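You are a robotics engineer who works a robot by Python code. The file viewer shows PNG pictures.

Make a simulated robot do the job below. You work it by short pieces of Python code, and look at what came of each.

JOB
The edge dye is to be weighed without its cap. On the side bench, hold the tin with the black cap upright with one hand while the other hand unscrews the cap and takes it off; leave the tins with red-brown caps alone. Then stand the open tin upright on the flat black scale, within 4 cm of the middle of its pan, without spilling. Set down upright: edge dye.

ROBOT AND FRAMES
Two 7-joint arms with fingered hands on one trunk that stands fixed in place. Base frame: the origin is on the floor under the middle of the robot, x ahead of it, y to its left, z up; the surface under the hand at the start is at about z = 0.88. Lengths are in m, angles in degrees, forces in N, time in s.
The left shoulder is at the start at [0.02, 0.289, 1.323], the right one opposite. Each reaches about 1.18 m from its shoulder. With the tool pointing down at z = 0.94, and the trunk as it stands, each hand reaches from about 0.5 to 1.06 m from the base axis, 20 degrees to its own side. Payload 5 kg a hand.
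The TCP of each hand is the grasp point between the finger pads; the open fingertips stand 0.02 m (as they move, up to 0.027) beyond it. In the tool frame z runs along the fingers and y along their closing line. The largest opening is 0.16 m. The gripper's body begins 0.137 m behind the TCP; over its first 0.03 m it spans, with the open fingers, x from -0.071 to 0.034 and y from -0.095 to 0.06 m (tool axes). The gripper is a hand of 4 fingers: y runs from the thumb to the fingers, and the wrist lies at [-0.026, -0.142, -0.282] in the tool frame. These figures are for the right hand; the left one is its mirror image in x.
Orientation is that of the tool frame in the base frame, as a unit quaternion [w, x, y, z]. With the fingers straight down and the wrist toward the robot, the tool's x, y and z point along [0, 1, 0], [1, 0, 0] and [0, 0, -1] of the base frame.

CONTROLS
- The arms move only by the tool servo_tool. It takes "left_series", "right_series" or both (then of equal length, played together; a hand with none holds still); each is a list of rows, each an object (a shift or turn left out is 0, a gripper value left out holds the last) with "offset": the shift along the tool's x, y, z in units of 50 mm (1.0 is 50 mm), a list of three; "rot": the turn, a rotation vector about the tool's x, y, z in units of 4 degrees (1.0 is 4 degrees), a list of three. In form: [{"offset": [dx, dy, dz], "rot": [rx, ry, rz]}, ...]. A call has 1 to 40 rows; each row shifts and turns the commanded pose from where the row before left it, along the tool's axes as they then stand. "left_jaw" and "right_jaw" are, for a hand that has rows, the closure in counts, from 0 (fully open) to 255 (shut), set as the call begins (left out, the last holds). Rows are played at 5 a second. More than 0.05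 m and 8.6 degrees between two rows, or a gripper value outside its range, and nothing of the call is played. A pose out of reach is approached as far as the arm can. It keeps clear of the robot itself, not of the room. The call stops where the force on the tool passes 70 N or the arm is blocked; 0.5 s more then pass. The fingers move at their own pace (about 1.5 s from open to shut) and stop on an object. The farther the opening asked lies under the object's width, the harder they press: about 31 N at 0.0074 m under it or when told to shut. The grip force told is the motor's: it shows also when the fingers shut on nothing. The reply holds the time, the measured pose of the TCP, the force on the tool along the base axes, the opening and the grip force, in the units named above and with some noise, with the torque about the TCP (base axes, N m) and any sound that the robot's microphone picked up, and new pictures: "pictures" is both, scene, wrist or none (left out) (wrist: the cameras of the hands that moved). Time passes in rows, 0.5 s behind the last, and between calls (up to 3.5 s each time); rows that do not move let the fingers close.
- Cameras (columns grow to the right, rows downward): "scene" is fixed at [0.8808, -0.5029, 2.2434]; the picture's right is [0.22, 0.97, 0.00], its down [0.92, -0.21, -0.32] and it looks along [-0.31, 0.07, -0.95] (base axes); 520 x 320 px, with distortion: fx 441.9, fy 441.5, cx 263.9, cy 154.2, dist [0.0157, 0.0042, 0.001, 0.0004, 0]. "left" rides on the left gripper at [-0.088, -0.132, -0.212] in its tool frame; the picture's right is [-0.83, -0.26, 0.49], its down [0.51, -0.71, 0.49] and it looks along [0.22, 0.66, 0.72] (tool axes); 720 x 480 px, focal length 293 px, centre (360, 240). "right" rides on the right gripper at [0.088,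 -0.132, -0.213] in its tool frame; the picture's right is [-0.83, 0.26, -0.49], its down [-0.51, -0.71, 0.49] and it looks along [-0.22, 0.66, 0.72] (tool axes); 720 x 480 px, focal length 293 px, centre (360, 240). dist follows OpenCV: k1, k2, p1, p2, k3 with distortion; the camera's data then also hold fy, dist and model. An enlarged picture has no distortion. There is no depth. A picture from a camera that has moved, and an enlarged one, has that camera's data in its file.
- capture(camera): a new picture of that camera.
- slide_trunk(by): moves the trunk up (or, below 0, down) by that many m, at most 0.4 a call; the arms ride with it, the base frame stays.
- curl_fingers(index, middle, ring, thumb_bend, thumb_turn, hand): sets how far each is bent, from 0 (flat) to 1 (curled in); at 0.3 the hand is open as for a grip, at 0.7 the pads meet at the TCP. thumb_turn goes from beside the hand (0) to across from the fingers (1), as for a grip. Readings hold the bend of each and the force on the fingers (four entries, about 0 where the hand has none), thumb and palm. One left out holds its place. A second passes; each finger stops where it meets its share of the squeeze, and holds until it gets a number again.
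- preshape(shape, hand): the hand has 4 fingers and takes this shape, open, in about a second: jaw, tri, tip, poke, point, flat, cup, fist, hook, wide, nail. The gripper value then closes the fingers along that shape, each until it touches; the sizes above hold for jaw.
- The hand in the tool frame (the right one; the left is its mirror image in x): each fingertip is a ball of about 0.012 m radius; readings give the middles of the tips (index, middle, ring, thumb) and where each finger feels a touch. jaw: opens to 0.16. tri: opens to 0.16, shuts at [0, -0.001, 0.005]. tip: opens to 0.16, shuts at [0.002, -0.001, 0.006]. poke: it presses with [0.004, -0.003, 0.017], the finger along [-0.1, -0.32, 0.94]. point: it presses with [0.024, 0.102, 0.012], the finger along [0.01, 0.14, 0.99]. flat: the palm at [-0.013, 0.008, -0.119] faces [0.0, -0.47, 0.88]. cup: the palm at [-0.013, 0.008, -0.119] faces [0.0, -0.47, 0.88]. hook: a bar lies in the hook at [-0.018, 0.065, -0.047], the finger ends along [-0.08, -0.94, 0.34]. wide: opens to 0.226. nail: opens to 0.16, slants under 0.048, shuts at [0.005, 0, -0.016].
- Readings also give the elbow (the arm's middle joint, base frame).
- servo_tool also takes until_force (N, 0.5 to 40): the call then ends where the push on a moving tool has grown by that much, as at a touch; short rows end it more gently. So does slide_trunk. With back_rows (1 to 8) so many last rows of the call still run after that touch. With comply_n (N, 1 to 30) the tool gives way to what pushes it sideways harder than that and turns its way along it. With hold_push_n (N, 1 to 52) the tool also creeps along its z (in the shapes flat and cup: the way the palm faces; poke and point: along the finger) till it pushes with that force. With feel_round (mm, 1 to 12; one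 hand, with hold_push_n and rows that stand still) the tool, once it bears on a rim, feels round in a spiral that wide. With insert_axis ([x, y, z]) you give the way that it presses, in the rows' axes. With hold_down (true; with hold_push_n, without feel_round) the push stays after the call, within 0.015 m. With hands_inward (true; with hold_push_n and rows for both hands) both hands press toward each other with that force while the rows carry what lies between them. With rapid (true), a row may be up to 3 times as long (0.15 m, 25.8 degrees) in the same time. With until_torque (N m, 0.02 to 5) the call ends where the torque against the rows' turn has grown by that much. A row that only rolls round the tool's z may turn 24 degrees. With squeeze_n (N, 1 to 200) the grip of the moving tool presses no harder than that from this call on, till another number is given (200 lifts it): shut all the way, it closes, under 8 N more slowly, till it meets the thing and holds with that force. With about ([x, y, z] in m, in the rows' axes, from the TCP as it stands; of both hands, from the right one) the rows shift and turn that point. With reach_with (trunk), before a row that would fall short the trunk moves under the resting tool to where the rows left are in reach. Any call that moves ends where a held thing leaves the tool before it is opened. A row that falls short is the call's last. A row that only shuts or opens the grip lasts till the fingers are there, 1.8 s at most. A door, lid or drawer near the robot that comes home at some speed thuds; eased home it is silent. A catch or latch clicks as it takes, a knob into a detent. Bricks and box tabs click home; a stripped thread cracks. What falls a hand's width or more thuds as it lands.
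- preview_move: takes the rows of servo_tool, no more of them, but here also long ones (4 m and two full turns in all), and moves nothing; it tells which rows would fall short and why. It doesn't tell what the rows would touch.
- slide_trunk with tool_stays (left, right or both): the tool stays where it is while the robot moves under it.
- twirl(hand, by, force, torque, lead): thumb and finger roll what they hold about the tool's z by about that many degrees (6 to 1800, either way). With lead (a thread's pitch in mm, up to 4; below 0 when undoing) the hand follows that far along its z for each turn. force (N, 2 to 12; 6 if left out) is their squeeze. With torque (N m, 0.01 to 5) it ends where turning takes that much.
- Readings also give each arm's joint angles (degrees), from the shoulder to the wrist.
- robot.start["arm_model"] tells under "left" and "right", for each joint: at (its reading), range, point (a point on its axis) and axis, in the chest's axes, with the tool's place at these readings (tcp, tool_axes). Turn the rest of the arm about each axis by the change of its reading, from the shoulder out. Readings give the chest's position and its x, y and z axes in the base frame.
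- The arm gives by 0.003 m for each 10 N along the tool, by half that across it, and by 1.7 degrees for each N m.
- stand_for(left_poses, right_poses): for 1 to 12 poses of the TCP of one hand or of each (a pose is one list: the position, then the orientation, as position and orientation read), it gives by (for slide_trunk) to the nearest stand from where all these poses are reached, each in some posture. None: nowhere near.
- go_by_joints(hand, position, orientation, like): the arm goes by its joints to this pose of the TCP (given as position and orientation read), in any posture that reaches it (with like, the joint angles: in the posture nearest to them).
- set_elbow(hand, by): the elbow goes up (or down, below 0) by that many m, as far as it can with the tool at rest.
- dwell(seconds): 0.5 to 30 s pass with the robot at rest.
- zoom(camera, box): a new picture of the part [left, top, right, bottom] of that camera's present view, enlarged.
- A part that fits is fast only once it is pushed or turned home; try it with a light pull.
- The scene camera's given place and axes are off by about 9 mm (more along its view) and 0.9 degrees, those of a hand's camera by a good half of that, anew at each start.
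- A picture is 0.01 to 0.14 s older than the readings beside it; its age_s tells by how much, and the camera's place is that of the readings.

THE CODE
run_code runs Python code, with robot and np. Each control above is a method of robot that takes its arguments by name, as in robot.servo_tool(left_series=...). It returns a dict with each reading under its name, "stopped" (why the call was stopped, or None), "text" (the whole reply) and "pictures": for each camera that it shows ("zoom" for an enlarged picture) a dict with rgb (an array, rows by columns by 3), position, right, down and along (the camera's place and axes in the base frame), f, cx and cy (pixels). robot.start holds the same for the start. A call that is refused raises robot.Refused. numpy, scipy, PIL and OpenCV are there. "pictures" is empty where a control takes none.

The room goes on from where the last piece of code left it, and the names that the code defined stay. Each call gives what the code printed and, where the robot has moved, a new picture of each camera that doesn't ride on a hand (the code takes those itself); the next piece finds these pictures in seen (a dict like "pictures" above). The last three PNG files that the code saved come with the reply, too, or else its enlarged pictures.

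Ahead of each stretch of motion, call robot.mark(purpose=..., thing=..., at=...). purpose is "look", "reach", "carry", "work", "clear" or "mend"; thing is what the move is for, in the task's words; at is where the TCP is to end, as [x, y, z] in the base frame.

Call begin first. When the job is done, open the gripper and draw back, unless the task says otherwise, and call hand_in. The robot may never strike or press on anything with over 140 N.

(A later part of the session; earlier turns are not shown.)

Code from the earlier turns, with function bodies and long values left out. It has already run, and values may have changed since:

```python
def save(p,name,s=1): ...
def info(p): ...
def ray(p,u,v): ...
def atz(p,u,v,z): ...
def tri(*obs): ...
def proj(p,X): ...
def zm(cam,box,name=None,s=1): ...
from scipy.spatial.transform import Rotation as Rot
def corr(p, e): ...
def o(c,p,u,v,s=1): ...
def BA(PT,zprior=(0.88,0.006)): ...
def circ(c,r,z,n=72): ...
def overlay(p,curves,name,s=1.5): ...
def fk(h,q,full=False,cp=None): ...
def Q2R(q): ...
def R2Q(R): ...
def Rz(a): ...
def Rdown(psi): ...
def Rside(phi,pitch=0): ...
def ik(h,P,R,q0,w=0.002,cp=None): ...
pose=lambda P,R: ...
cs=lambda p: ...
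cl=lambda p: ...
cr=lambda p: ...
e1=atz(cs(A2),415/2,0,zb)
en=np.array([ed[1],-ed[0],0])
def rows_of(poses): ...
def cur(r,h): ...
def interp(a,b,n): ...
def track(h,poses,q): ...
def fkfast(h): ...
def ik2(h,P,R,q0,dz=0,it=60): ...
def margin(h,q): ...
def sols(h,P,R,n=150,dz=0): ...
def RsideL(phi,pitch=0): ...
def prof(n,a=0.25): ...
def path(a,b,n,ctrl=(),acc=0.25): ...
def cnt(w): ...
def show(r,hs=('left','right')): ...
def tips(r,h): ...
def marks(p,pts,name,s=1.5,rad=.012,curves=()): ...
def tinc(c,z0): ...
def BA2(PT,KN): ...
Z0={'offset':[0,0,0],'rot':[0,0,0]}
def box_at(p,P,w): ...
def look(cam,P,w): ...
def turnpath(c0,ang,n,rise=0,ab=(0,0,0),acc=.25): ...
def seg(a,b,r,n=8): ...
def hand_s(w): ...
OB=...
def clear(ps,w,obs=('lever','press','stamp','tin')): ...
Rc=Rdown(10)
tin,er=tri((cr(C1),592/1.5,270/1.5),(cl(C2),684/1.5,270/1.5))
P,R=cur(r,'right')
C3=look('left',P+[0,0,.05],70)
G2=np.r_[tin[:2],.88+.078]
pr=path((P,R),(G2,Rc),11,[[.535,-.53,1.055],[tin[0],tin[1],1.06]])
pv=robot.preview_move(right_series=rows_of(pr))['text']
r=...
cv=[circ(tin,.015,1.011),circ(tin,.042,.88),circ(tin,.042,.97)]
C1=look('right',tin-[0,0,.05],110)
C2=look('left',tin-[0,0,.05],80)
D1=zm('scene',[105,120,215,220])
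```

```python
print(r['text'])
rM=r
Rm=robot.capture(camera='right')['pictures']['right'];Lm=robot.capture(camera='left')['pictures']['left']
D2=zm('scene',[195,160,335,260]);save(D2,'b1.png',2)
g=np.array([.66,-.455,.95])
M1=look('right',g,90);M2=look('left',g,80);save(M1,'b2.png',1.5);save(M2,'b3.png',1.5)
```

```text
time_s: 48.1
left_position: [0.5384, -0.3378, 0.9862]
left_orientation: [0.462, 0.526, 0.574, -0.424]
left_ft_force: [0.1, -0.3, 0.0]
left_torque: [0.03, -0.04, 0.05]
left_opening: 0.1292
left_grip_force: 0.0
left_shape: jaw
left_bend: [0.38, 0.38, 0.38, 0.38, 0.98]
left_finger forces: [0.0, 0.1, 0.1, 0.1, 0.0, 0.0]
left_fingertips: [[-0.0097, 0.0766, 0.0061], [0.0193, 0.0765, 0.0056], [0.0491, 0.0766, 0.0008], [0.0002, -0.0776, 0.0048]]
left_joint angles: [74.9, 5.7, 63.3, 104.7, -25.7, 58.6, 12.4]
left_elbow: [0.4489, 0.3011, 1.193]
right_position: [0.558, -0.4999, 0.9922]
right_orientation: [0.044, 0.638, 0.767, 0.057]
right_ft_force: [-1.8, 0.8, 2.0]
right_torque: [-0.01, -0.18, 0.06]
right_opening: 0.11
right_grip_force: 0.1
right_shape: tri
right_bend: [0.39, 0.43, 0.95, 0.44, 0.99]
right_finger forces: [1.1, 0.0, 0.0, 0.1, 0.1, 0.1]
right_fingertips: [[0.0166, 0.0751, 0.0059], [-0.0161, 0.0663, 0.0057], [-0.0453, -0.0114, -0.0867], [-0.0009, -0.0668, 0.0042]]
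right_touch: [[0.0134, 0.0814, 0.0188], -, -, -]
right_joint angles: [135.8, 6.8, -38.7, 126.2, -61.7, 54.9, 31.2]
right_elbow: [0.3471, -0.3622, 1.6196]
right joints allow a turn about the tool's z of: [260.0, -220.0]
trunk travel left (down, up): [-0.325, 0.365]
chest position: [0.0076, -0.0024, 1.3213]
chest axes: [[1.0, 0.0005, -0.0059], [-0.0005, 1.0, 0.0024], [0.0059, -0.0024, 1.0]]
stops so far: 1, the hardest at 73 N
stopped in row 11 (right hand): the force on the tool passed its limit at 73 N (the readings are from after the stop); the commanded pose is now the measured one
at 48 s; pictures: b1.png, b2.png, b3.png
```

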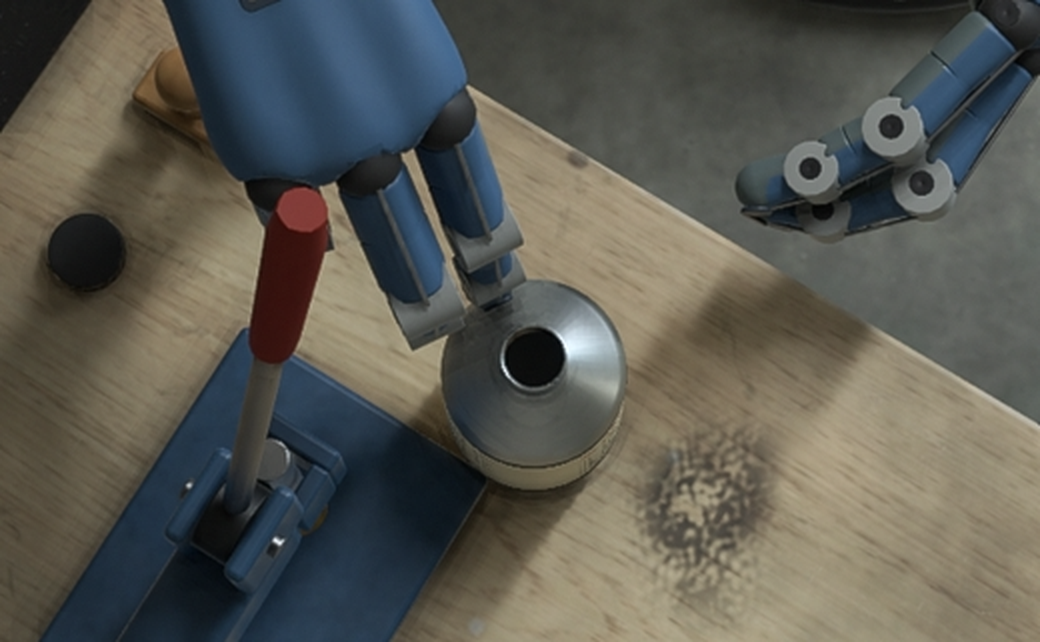

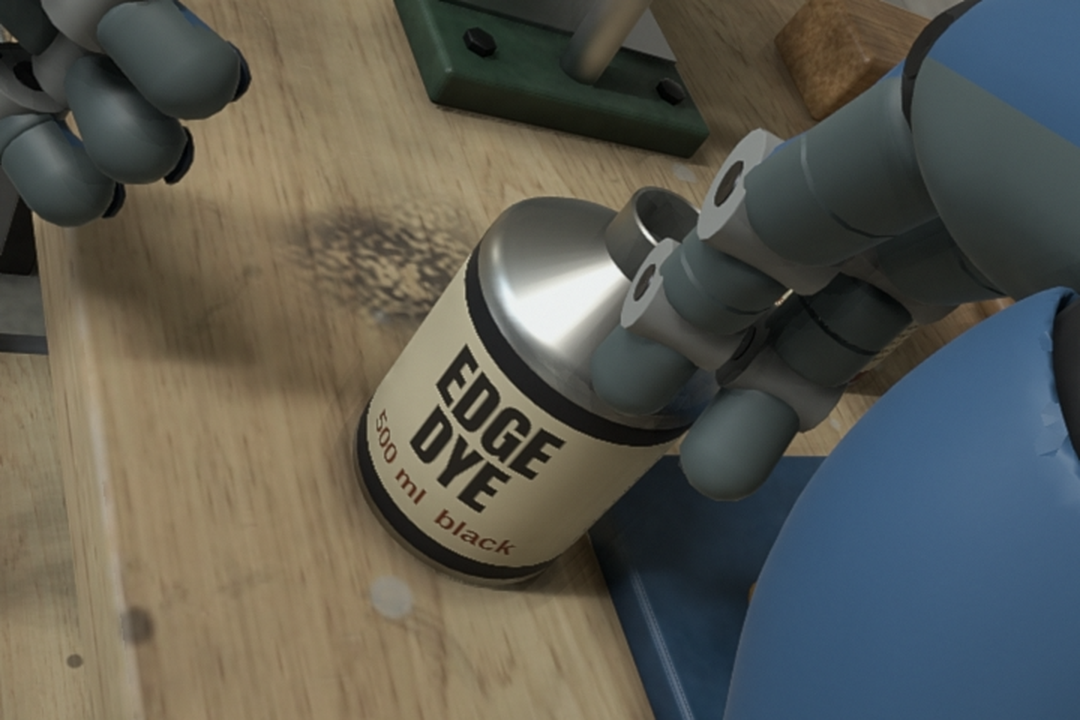

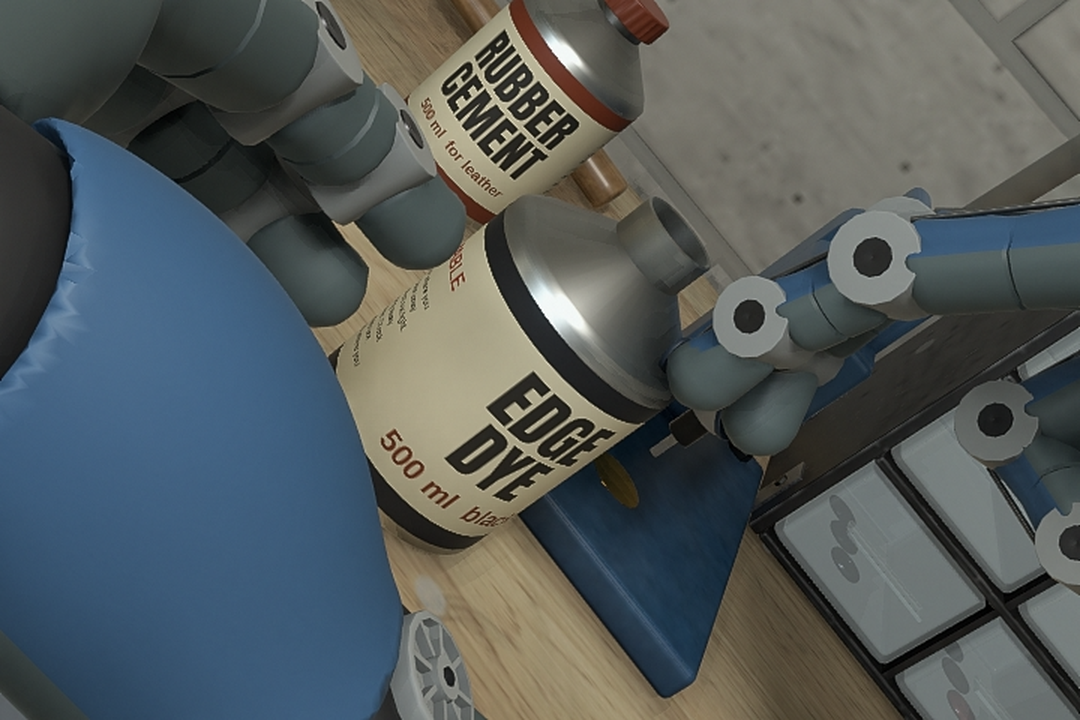

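```python
tin,er=tri((cs(D2),534/2,358/2),(cl(M2),680/1.5,232/1.5));print(tin,er)
print(atz(cs(D2),534/2,358/2,1.011),atz(cl(M2),680/1.5,232/1.5,1.011))
print('lever now',atz(cs(D2),302/2,209/2,1.2936),'plate corner',atz(cs(D2),487/2,480/2,.897),'cap',atz(cs(D2),86/2,250/2,.895))
cv=[circ(tin,.015,1.011),circ(tin,.042,.88),circ(tin,.042,.97)]
marks(cr(M1),[],'b1.png',curves=cv);marks(cl(M2),[],'b2.png',curves=cv);marks(cs(D2),[],'b3.png',2,curves=cv)
tl=tips(rM,'left');PL,RLm=cur(rM,'left')
OB['left']=[(t,.014) for t in tl]+[(PL+RLm@np.array(v),k) for v,k in [((-.01,.095,-.045),.018),((.02,.1,-.045),.018),((-.015,.055,-.1),.025),((0,-.085,-.05),.022),((.02,0,-.14),.06),((-.088,-.132,-.212),.03)]]
for psi in (10,-10,-20,-30,-40,-50,-60,-75):
    print(psi,clear([(np.r_[tin[:2],z],Rdown(psi)) for z in (1.045,1.0,.958)],.116,('lever','press','left')))
```

```text
[ 0.6705 -0.4581  1.0123] [0.0001, 0.0001]
[ 0.6702 -0.4581  1.011 ] [ 0.6741 -0.4617  1.011 ]
lever now [ 0.6491 -0.5366  1.2936] plate corner [ 0.7024 -0.4887  0.897 ] cap [ 0.5479 -0.6543  0.895 ]
10 {'lever': [4, 21, 36], 'press': [40, 33, 20], 'left': [110, 102, 97]}
-10 {'lever': [16, 30, 43], 'press': [45, 21, 10], 'left': [87, 78, 70]}
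-20 {'lever': [16, 29, 42], 'press': [43, 16, 3], 'left': [76, 66, 55]}
-30 {'lever': [14, 28, 42], 'press': [31, 14, 1], 'left': [66, 54, 42]}
-40 {'lever': [15, 30, 43], 'press': [18, 14, 4], 'left': [57, 44, 29]}
-50 {'lever': [17, 31, 45], 'press': [6, -1, -2], 'left': [51, 36, 19]}
-60 {'lever': [18, 33, 48], 'press': [-2, -11, -13], 'left': [47, 31, 13]}
-75 {'lever': [22, 35, 52], 'press': [0, -11, -14], 'left': [49, 33, 15]}
at 48 s; pictures: b1.png, b2.png, b3.png
```

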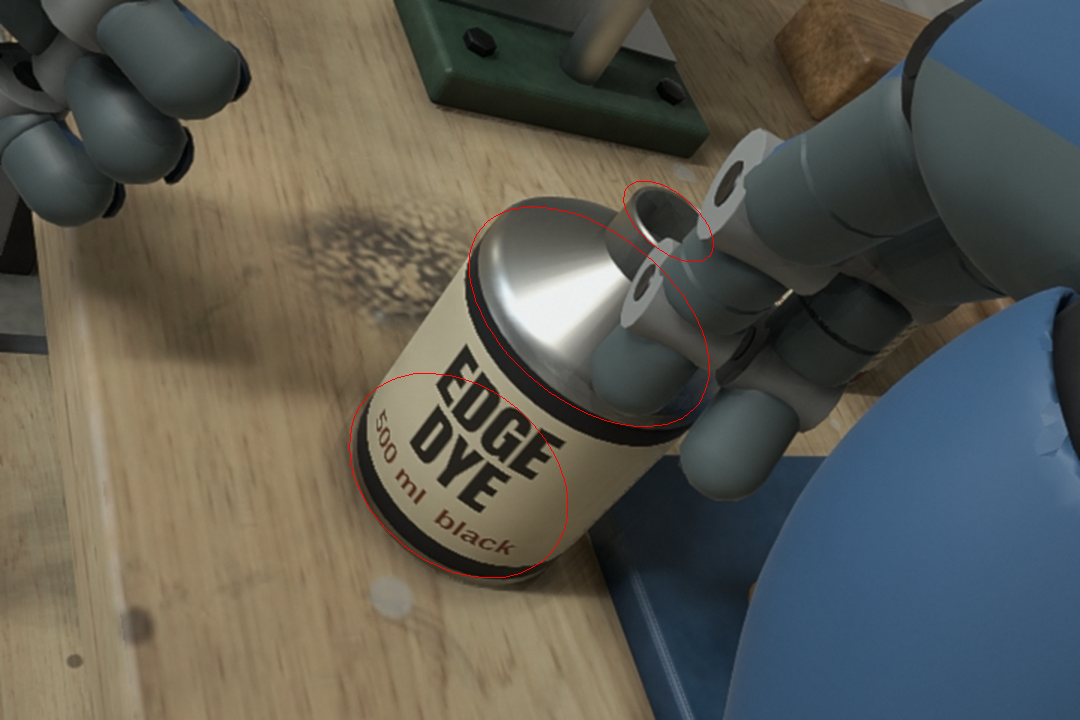

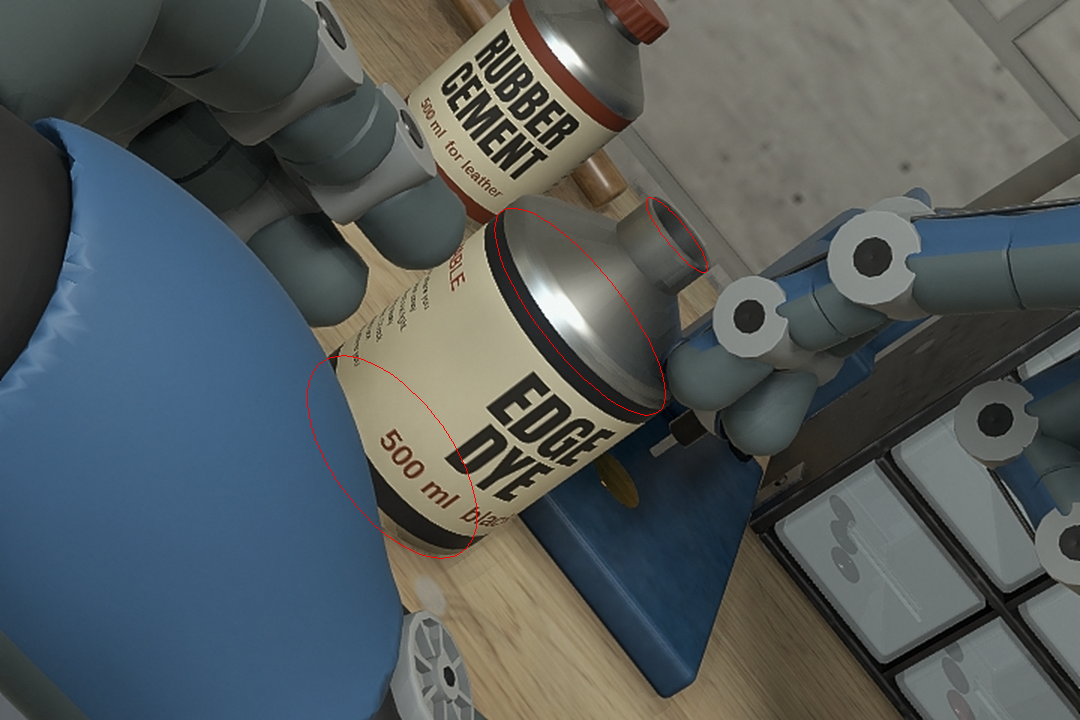

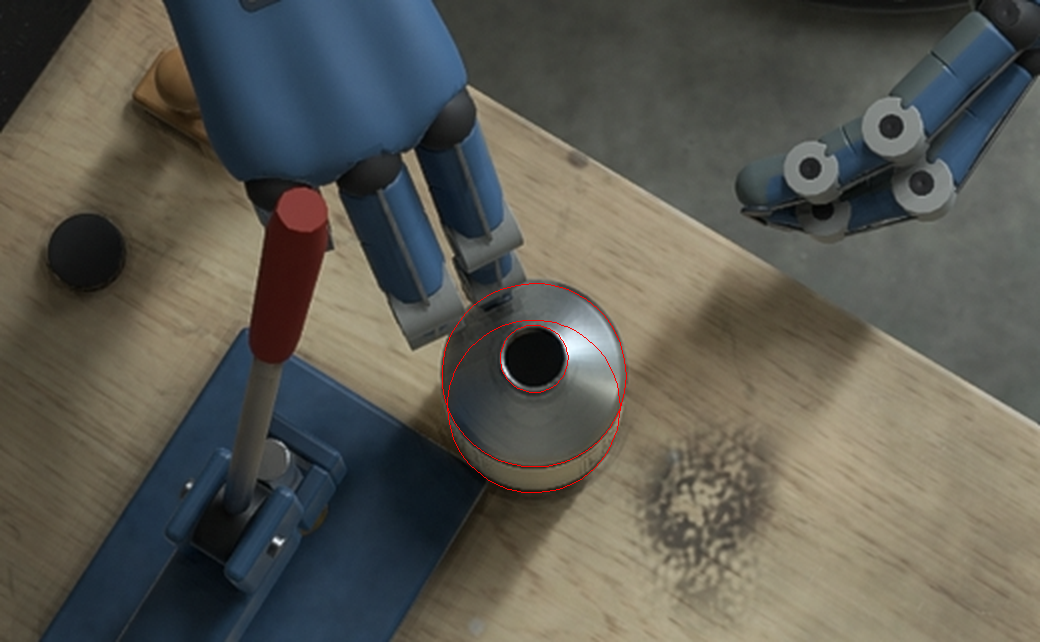

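```python
tin=np.array([.6692,-.4588,1.011])
OB['tin']=[(np.r_[tin[:2],1.0],.016)]+[(np.r_[tin[0]+rr*np.cos(a),tin[1]+rr*np.sin(a),z],.006) for a in np.linspace(0,6.28,24) for rr,z in ((.036,.97),(.024,.983),(.036,.955))]
def Rlean(psi,l): return Rdown(psi)@Rot.from_euler('y',-l,degrees=True).as_matrix()
Rg=Rlean(0,10);print(Rg[:,2])
P,R=cur(rM,'right')
W2=np.r_[tin[:2],1.046]
pr=path((P,R),(W2,Rg),12,[P+[-.015,0,.085],[.56,-.45,1.06],[.62,-.45,1.05]])
for k,v in clear(pr,.116,('lever','press','left','tin','stamp')).items(): print(k,v)
print(np.array([p[0] for p in pr]))
G2=np.r_[tin[:2],.958];dn=interp((W2,Rg),(G2,Rg),8)
for k,v in clear(dn,.116,('lever','press','left','tin')).items(): print(k,v)
print(robot.preview_move(right_series=rows_of(pr)+rows_of(dn))['text'])
```

```text
[ 0.     -0.1736 -0.9848]
lever [73, 72, 70, 67, 62, 56, 51, 47, 44, 41, 38, 37, 36]
press [50, 51, 52, 56, 64, 70, 71, 70, 67, 66, 59, 55, 53]
left [106, 106, 107, 108, 107, 102, 97, 98, 105, 107, 102, 101, 100]
tin [7, 9, 16, 25, 33, 35, 30, 25, 25, 31, 41, 48, 50]
stamp [52, 53, 60, 74, 94, 114, 127, 136, 144, 152, 160, 164, 166]
[[ 0.558  -0.4999  0.9922]
 [ 0.5574 -0.4999  0.9956]
 [ 0.5558 -0.4994  1.0057]
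 [ 0.5538 -0.4969  1.0224]
 [ 0.5543 -0.4895  1.0414]
 [ 0.5629 -0.4767  1.0541]
 [ 0.5794 -0.4651  1.0567]
 [ 0.5986 -0.4584  1.0548]
 [ 0.6186 -0.4554  1.052 ]
 [ 0.6389 -0.4552  1.0492]
 [ 0.6558 -0.4567  1.0472]
 [ 0.6658 -0.4582  1.0463]
 [ 0.6692 -0.4588  1.046 ]]
lever [36, 40, 43, 47, 50, 54, 57, 61, 64]
press [53, 49, 46, 44, 44, 42, 41, 38, 37]
left [100, 97, 94, 92, 89, 84, 81, 78, 75]
tin [50, 44, 37, 30, 23, 17, 13, 13, 8]
every row is in reach
right fingertips at the last pose, as now bent (base frame): [[0.741, -0.447, 0.945], [0.733, -0.477, 0.951], [0.658, -0.488, 1.05], [0.6, -0.46, 0.953]]
at 48 s; pictures: scene
```

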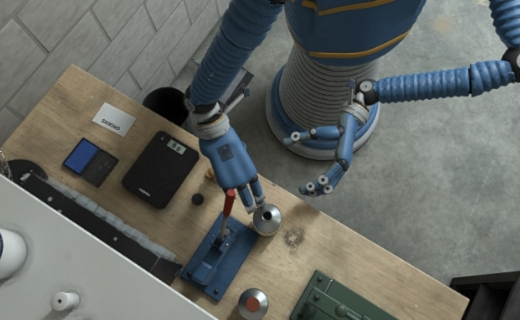

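```python
Rg=Rlean(0,8)
pr=path((P,R),(W2,Rg),12,[P+[-.015,0,.085],[.56,-.45,1.06],[.62,-.45,1.05]])
robot.mark(purpose='mend',thing='open edge dye tin, at its new place',at=[float(v) for v in W2])
r=robot.servo_tool(right_series=rows_of(pr),right_jaw=cnt(.122));show(r,['right'])
cv=[circ(tin,.015,1.011),circ(tin,.042,.88),circ(tin,.042,.97)]
M1=look('right',tin-[0,0,.04],100);M2=look('left',tin-[0,0,.02],90)
marks(cr(M1),[],'b1.png',curves=cv);marks(cl(M2),[],'b2.png',curves=cv)
D2=zm('scene',[195,140,335,260]);marks(cs(D2),[],'b3.png',2,curves=cv)
```

```text
t 51.9 stopped None
  right position [0.6702, -0.4583, 1.0435]
  right orientation [0.045, 0.707, 0.703, -0.062]
  right ft_force [0.2, 0.5, -0.5]
  right torque [0.03, 0.01, -0.01]
  right opening 0.1188
  right grip_force 0.0
  right bend [0.4, 0.4, 0.95, 0.41, 0.99]
  right finger forces [0.0, 0.1, 0.0, 0.0, 0.0, 0.1]
  right fingertips [[0.0145, 0.0727, 0.0053], [-0.0149, 0.0734, 0.0063], [-0.0453, -0.0114, -0.0867], [0.0003, -0.0737, 0.0034]]
  right joint angles [138.9, -9.8, -28.8, 114.1, -69.1, 24.7, 64.9]
  > right joints allow a turn about the tool's z of: [200.0, -210.0]
  > stops so far: 1, the hardest at 73 N
at 52 s; pictures: scene, b1.png, b2.png, b3.png
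```

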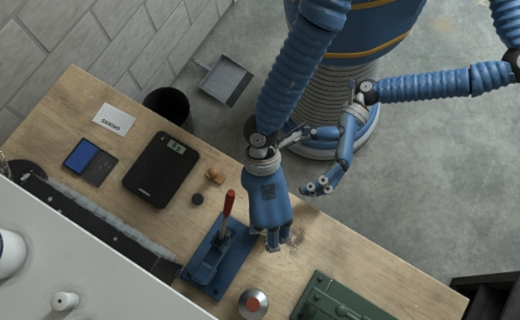

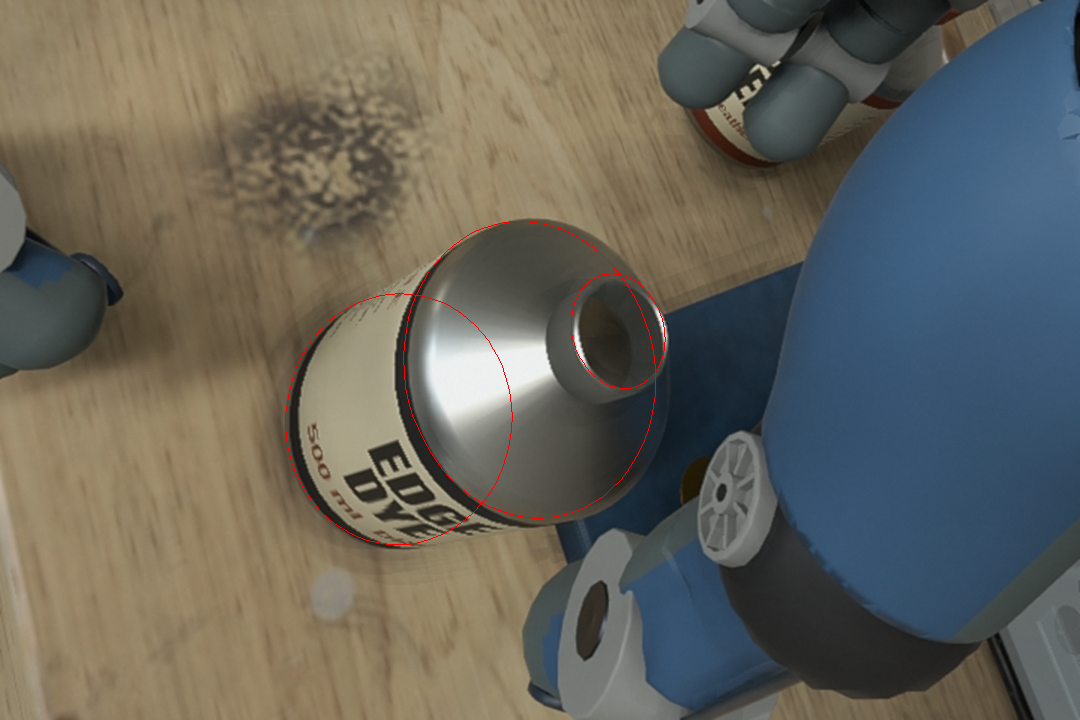

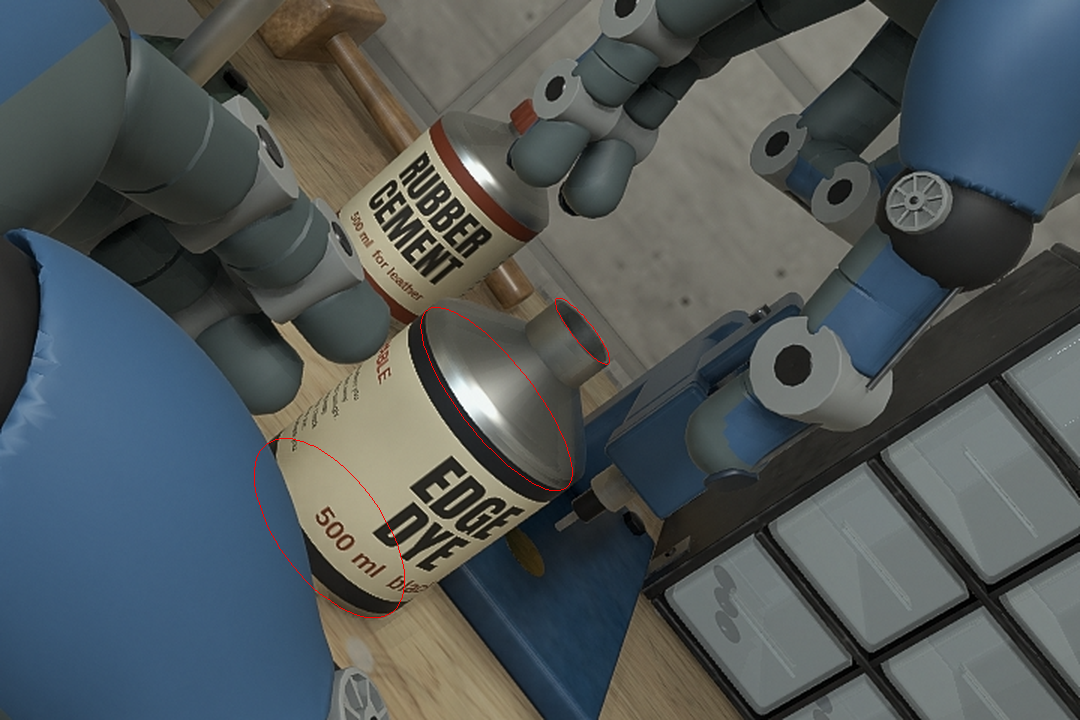

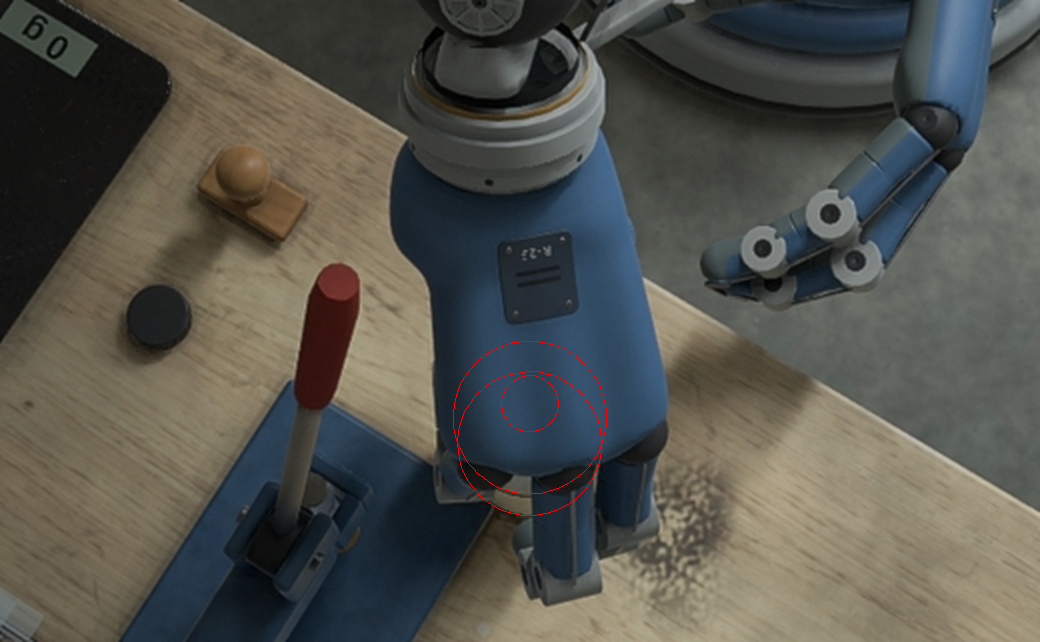

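```python
P,R=cur(r,'right')
G2=np.r_[tin[0],tin[1]+.0005,.960]
dn=interp((P,R),(G2,R),10)
robot.mark(purpose='reach',thing='open edge dye tin',at=[float(v) for v in G2])
r=robot.servo_tool(right_series=rows_of(dn),until_force=5);print(r['stopped'],r['right_position'],r['right_ft_force'],r['right_finger forces'])
p=robot.capture(camera='right')['pictures']['right']
if r['stopped'] is None:
    r=robot.servo_tool(right_series=[Z0]*4,right_jaw=255);show(r,['right']);print(r.get('right_touch'))
M1=look('right',tin-[0,0,.04],110);M2=look('left',tin-[0,0,.02],90)
marks(cr(M1),[],'b1.png',curves=cv);marks(cl(M2),[],'b2.png',curves=cv)
```

```text
None [0.6687, -0.4591, 0.9606] [-0.1, -0.2, -0.1] [0.0, 0.0, 0.0, 0.0, 0.1, 0.0]
t 58.6 stopped None
  right position [0.6686, -0.4588, 0.9607]
  right orientation [0.044, 0.707, 0.703, -0.061]
  right ft_force [-0.8, 0.0, -0.4]
  right torque [0.05, 0.04, 0.0]
  right opening 0.0739
  right grip_force 30.8
  right bend [0.51, 0.52, 1.0, 0.52, 1.0]
  right finger forces [14.6, 14.0, 0.0, 0.0, 28.9, 0.0]
  right fingertips [[0.0157, 0.0498, 0.0069], [-0.0152, 0.0497, 0.0055], [-0.0447, -0.0093, -0.1005], [0.0001, -0.0505, 0.0037]]
  right joint angles [127.6, -12.4, -31.5, 113.5, -52.8, 31.7, 54.3]
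  > right joints allow a turn about the tool's z of: [40.0, -220.0]
  > stops so far: 1, the hardest at 73 N
[[0.0115, 0.0426, 0.0078], [-0.0117, 0.0407, 0.0046], None, [-0.0001, -0.0394, 0.0043]]
at 59 s; pictures: scene, b1.png, b2.png
```

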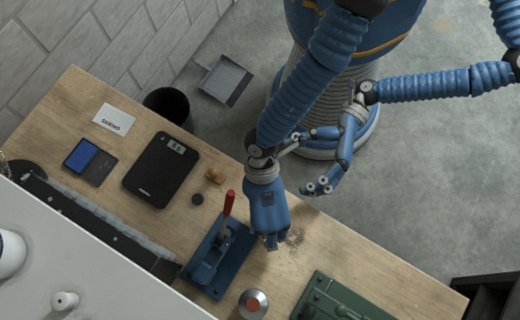

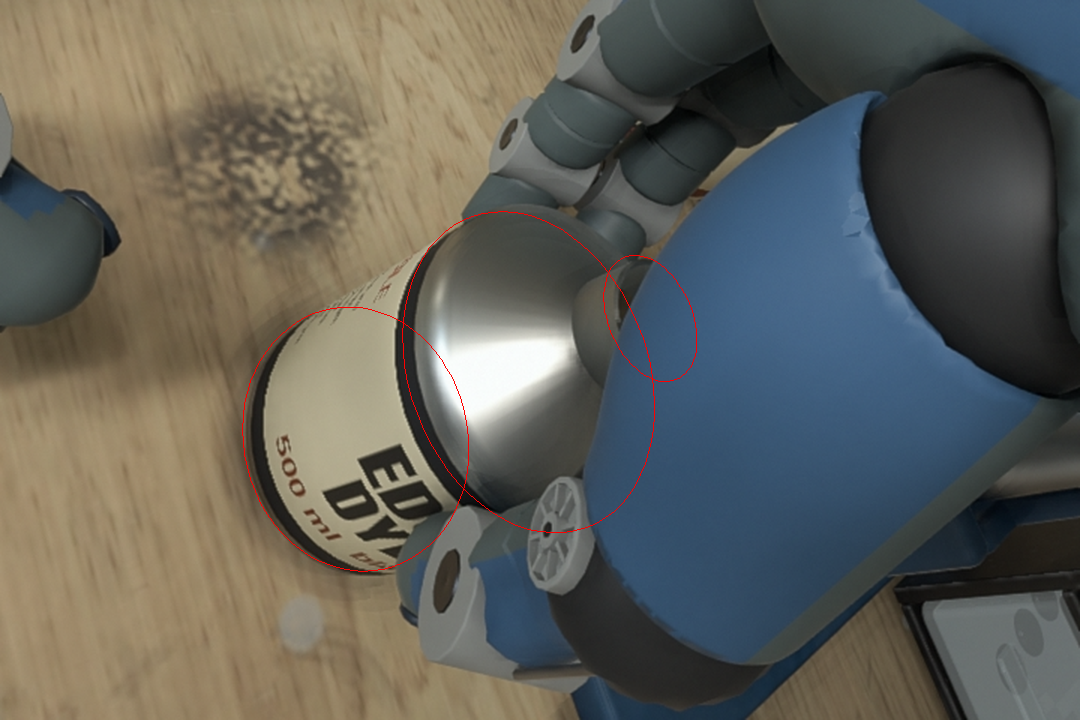

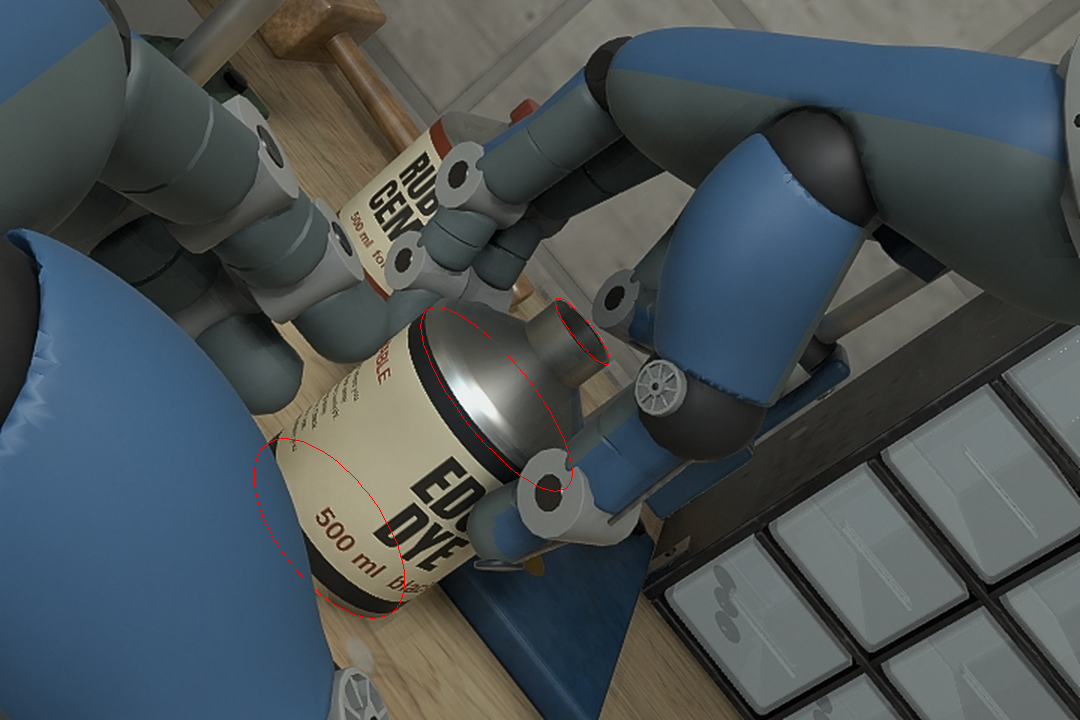

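```python
D1=zm('scene',[105,120,215,220])
c0=np.array([.4254,-.7507,.898]);u=np.array([.712,-.702,0]);w=np.array([.702,.712,0])
rect=np.array([c0+a*.108*u+b*.084*w for a,b in ((-1,-1),(-1,1),(1,1),(1,-1),(-1,-1))])
tgt=c0+u*.008
marks(cs(D1),[],'b1.png',2,curves=[rect,circ(tgt,.042,.898)])
P,R=cur(r,'right');offs=P-np.r_[tin[:2],.88];print(offs)
endP=tgt+offs+[0,0,.012]
pr=path((P,R),(endP,R),24,[[.667,-.457,1.06],[.52,-.42,1.09],[.48,-.55,1.10],[endP[0],endP[1],1.11]],acc=.3)
for k,v in clear(pr,.084,('lever','press','left','stamp')).items(): print(k,min(v))
for Pp,_ in pr:
    b=Pp-offs;print(b,'stamp',round(np.hypot(b[0]-.487,b[1]+.586)-.057,3),round(b[2]-.956,3),'in from edge',round((b-e1)@en,3))
print(robot.preview_move(right_series=rows_of(pr))['text'])
```

```text
[-0.0006  0.      0.0807]
lever 42
press 34
left 75
stamp 112
[ 0.6692 -0.4588  0.88  ] stamp 0.165 -0.076 in from edge 0.121
[ 0.6691 -0.4588  0.8822] stamp 0.165 -0.074 in from edge 0.121
[ 0.6686 -0.4585  0.8886] stamp 0.165 -0.067 in from edge 0.121
[ 0.6666 -0.458   0.8992] stamp 0.164 -0.057 in from edge 0.119
[ 0.6615 -0.457   0.9134] stamp 0.16 -0.043 in from edge 0.115
[ 0.6516 -0.4559  0.9301] stamp 0.153 -0.026 in from edge 0.107
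[ 0.6356 -0.4559  0.9477] stamp 0.141 -0.008 in from edge 0.096
[ 0.6137 -0.4593  0.9648] stamp 0.122 0.009 in from edge 0.082
[ 0.588  -0.4686  0.9797] stamp 0.098 0.024 in from edge 0.071
[ 0.5632 -0.4837  0.9906] stamp 0.071 0.035 in from edge 0.063
[ 0.5408 -0.5038  0.9983] stamp 0.041 0.042 in from edge 0.062
[ 0.5212 -0.5275  1.0033] stamp 0.011 0.047 in from edge 0.064
[ 0.5043 -0.5535  1.0059] stamp -0.02 0.05 in from edge 0.071
[ 0.4897 -0.581   1.0066] stamp -0.051 0.051 in from edge 0.079
[ 0.4769 -0.6093  1.0053] stamp -0.032 0.049 in from edge 0.09
[ 0.4658 -0.6382  1.0019] stamp -0.001 0.046 in from edge 0.103
[ 0.4559 -0.6671  0.9959] stamp 0.03 0.04 in from edge 0.116
[ 0.4472 -0.6955  0.9865] stamp 0.059 0.031 in from edge 0.13
[ 0.4405 -0.7196  0.9739] stamp 0.085 0.018 in from edge 0.142
[ 0.4358 -0.7375  0.959 ] stamp 0.103 0.003 in from edge 0.151
[ 0.433  -0.7485  0.9433] stamp 0.114 -0.013 in from edge 0.157
[ 0.4317 -0.7539  0.9293] stamp 0.12 -0.027 in from edge 0.16
[ 0.4312 -0.7559  0.9186] stamp 0.122 -0.037 in from edge 0.161
[ 0.4311 -0.7563  0.9122] stamp 0.122 -0.044 in from edge 0.161
[ 0.4311 -0.7563  0.91  ] stamp 0.122 -0.046 in from edge 0.161
every row is in reach
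right fingertips at the last pose, as now bent (base frame): [[0.48, -0.743, 0.98], [0.479, -0.772, 0.985], [0.424, -0.786, 1.096], [0.38, -0.756, 0.987]]
at 59 s; pictures: scene, b1.png
```

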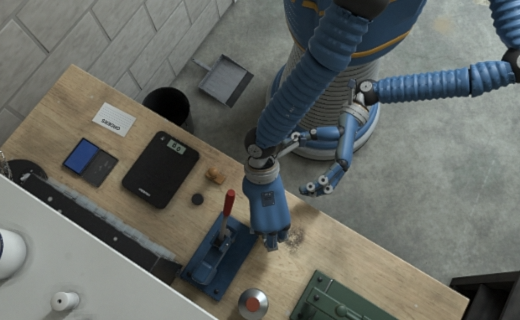

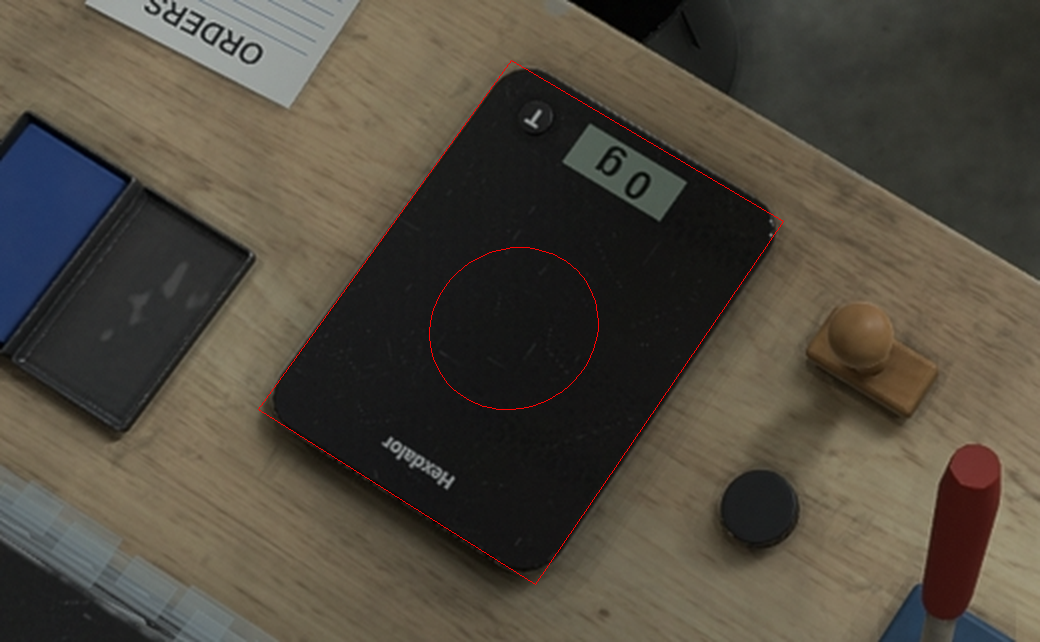

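```python
endP=tgt+offs+[0,0,.016]
pr=path((P,R),(endP,R),24,[[.667,-.457,1.05],[.52,-.42,1.07],[.48,-.55,1.085],[endP[0],endP[1],1.10]],acc=.3)
robot.mark(purpose='carry',thing='open edge dye tin, onto the black scale',at=[float(v) for v in tgt+offs])
r=robot.servo_tool(right_series=rows_of(pr));show(r,['right'])
P,R=cur(r,'right');b=P-offs
cv=[circ(b,.042,b[2]),circ(b,.042,b[2]+.09),rect]
M1=look('right',b+[0,0,.04],150);M2=look('left',b+[0,0,.05],60)
marks(cr(M1),[],'b1.png',curves=cv);marks(cl(M2),[],'b2.png',curves=cv)
```

```text
t 64.2 stopped None
  right position [0.4304, -0.7569, 0.9918]
  right orientation [0.044, 0.707, 0.703, -0.061]
  right ft_force [0.0, -0.3, -2.9]
  right torque [0.0, 0.0, -0.01]
  right opening 0.0736
  right grip_force 31.0
  right bend [0.51, 0.52, 1.0, 0.52, 1.0]
  right finger forces [14.4, 14.2, 0.0, 0.0, 28.2, 0.1]
  right fingertips [[0.0157, 0.0498, 0.0069], [-0.0152, 0.0497, 0.0055], [-0.0448, -0.0067, -0.1035], [0.0001, -0.0505, 0.0037]]
  right joint angles [141.0, 23.4, -56.8, 115.3, -78.6, 44.3, 33.9]
  > right joints allow a turn about the tool's z of: [260.0, -290.0]
  > stops so far: 1, the hardest at 73 N
at 64 s; pictures: scene, b1.png, b2.png
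```

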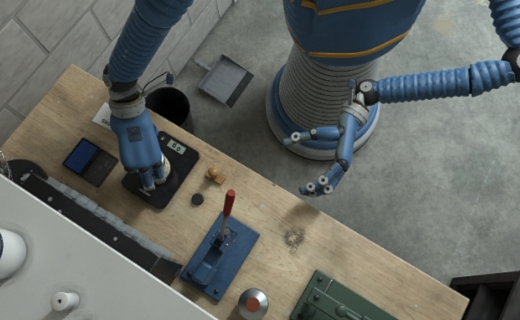

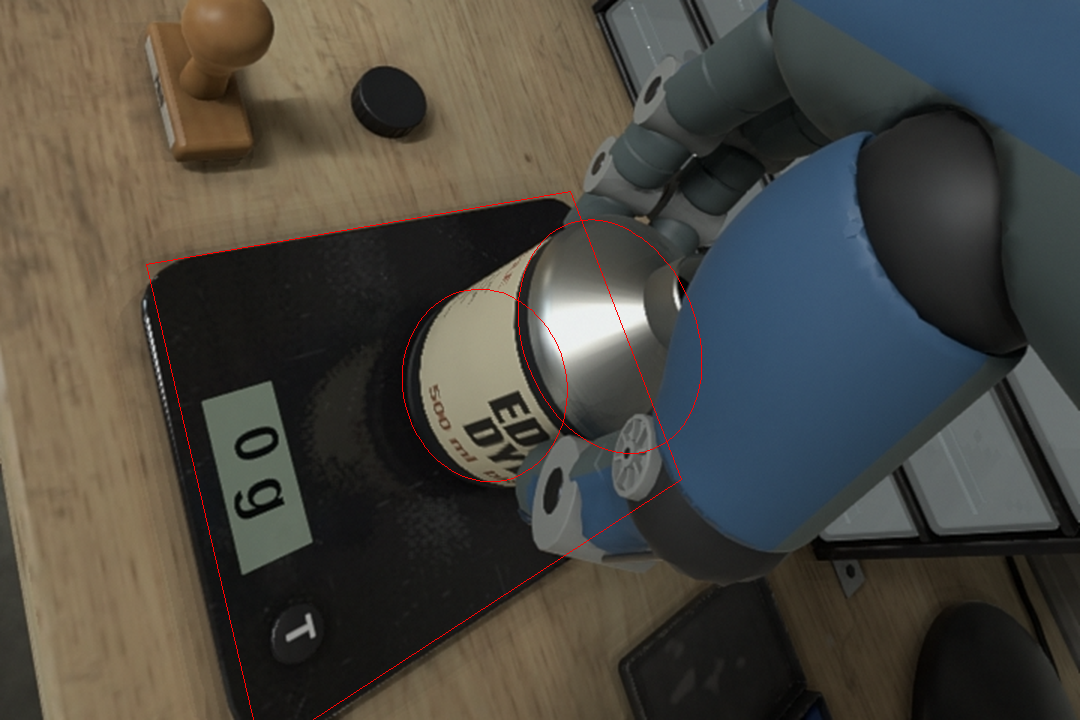

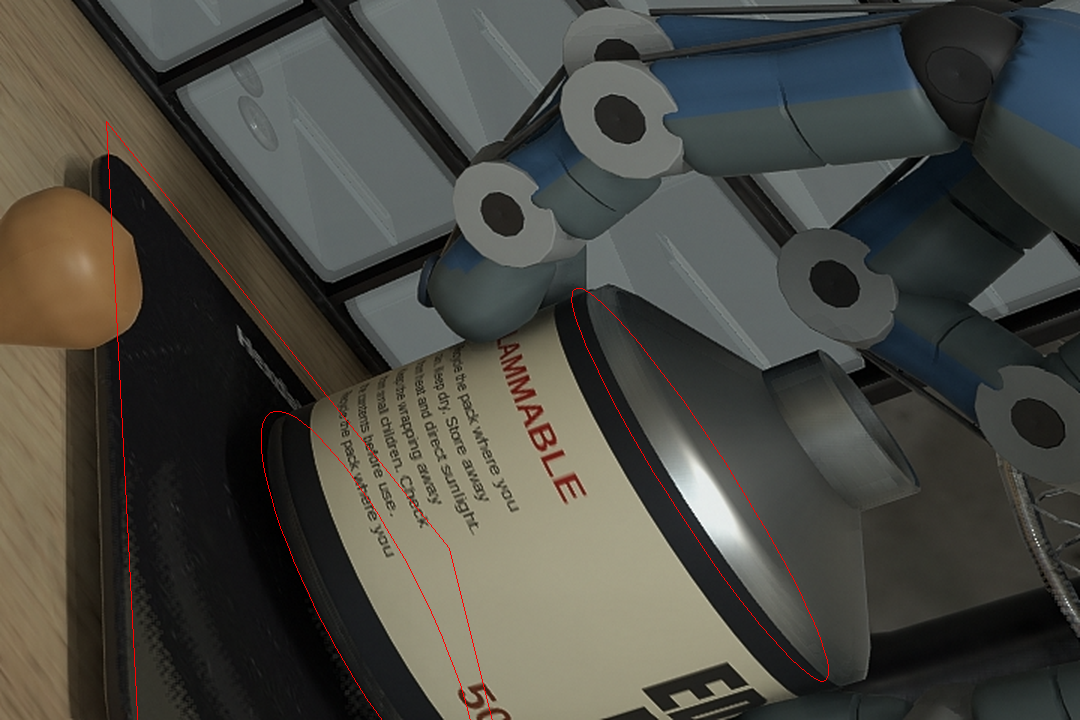

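```python
zs=np.cumsum([0,.004,.004,.003]+[.0015]*9)
dn=[(P-[0,0,z],R) for z in zs]
r=robot.servo_tool(right_series=rows_of(dn),until_force=3.5);show(r,['right'])
P,R=cur(r,'right');b=P-offs;print(b)
cv=[circ(b,.042,b[2]),circ(b,.042,b[2]+.09),rect]
M1=look('right',b+[0,0,.04],150);M2=look('left',b+[0,0,.04],70)
marks(cr(M1),[],'b1.png',curves=cv);save(M2,'b2.png',1.5)
```

```text
t 66.6 stopped stopped in row 9 (right hand): the force on the tool changed by as much as was asked; the commanded pose now lies on the row's line, as far along as the tool got
  right position [0.4293, -0.7562, 0.978]
  right orientation [0.045, 0.707, 0.703, -0.06]
  right ft_force [0.1, -0.4, 0.1]
  right torque [0.02, -0.01, -0.01]
  right opening 0.0732
  right grip_force 30.9
  right bend [0.51, 0.52, 1.0, 0.52, 1.0]
  right finger forces [14.6, 13.8, 0.1, 0.0, 28.1, 0.0]
  right fingertips [[0.0157, 0.0498, 0.0069], [-0.0152, 0.0497, 0.0055], [-0.0453, -0.0062, -0.1029], [0.0003, -0.0497, 0.0045]]
  right joint angles [139.8, 24.6, -55.8, 115.0, -76.7, 44.3, 31.9]
  > right joints allow a turn about the tool's z of: [260.0, -290.0]
  > stops so far: 1, the hardest at 73 N
  > stopped in row 9 (right hand): the force on the tool changed by as much as was asked; the commanded pose now lies on the row's line, as far along as the tool got
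[ 0.4299 -0.7562  0.8973]
at 67 s; pictures: scene, b1.png, b2.png
```

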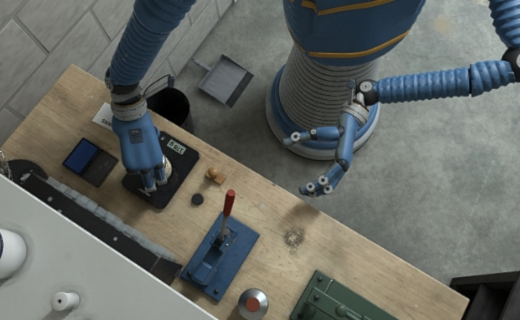

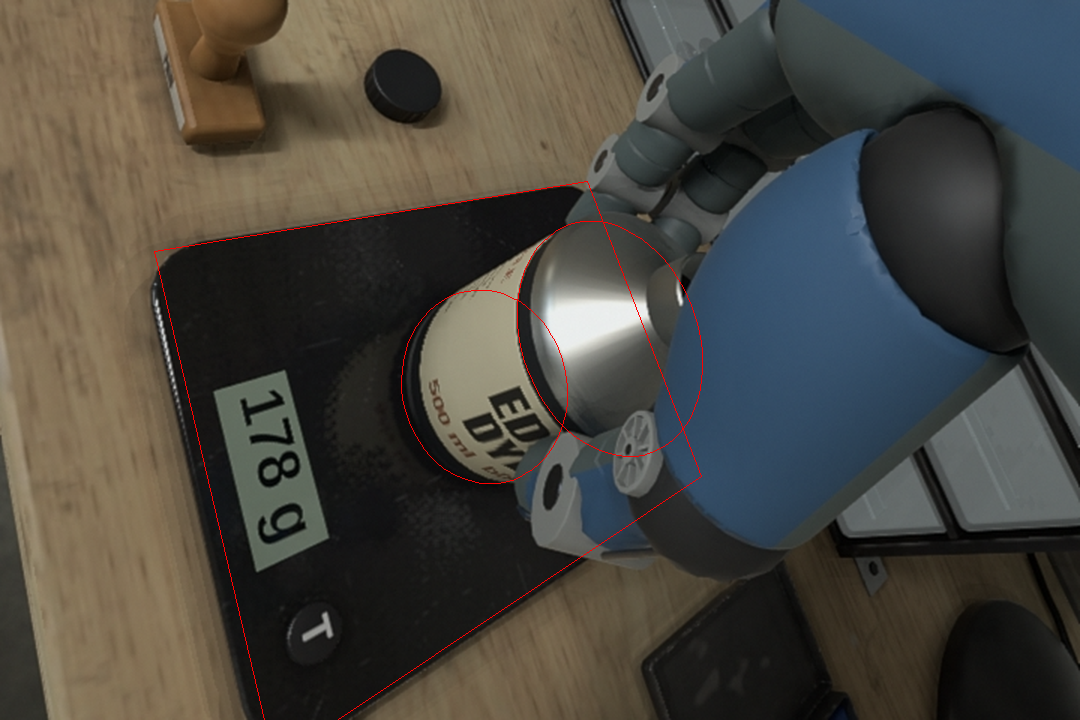

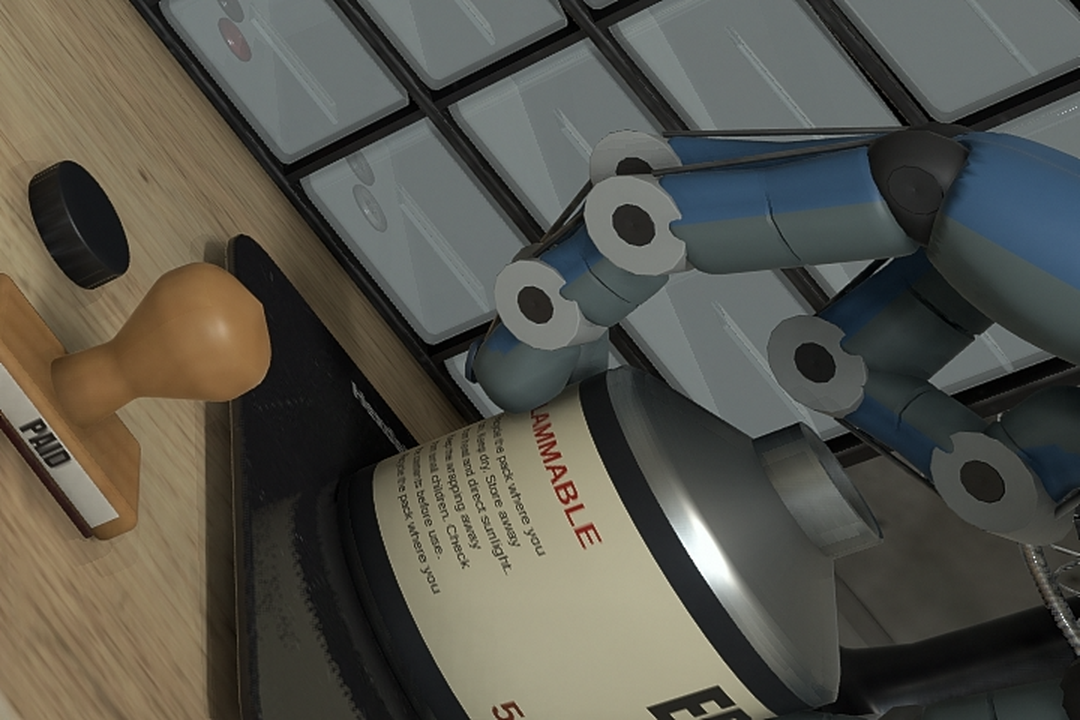

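```python
endR=np.array([.41,-.70,1.14])
pr=path((P,R),(endR,R),9,[P+[0,0,.09],P+[0,0,.14]])
rows=[Z0]*4+rows_of(pr)
pv=robot.preview_move(right_series=rows)['text'];print(pv)
if 'fall short' not in pv:
    robot.mark(purpose='clear',thing='open edge dye tin on the scale',at=[float(v) for v in endR])
    r=robot.servo_tool(right_series=rows,right_jaw=cnt(.13));show(r,['right'])
cv=[circ(b,.042,.898),circ(b,.015,.898+.131),rect]
M1=look('right',b+[0,0,.04],120);M2=look('left',b+[0,0,.05],70)
marks(cr(M1),[],'b1.png',curves=cv);marks(cl(M2),[],'b2.png',curves=cv)
D2=zm('scene',[20,70,400,320]);save(D2,'b3.png',2.2)
```

```text
every row is in reach
right fingertips at the last pose, as now bent (base frame): [[0.461, -0.687, 1.13], [0.46, -0.716, 1.135], [0.408, -0.729, 1.248], [0.362, -0.7, 1.136]]
t 71.0 stopped None
  right position [0.4114, -0.699, 1.1386]
  right orientation [0.045, 0.707, 0.703, -0.062]
  right ft_force [0.0, -0.4, -0.6]
  right torque [0.01, 0.04, -0.01]
  right opening 0.1299
  right grip_force 0.1
  right bend [0.38, 0.38, 0.95, 0.38, 0.98]
  right finger forces [0.1, 0.1, 0.0, 0.0, 0.1, 0.1]
  right fingertips [[0.0162, 0.0769, 0.0069], [-0.0148, 0.0776, 0.0056], [-0.0449, -0.0109, -0.0869], [-0.0008, -0.0787, 0.0055]]
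  right joint angles [151.7, 6.2, -65.2, 122.9, -94.3, 48.1, 51.5]
  > right joints allow a turn about the tool's z of: [260.0, -290.0]
  > stops so far: 1, the hardest at 73 N
at 71 s; pictures: scene, b1.png, b2.png, b3.png
```

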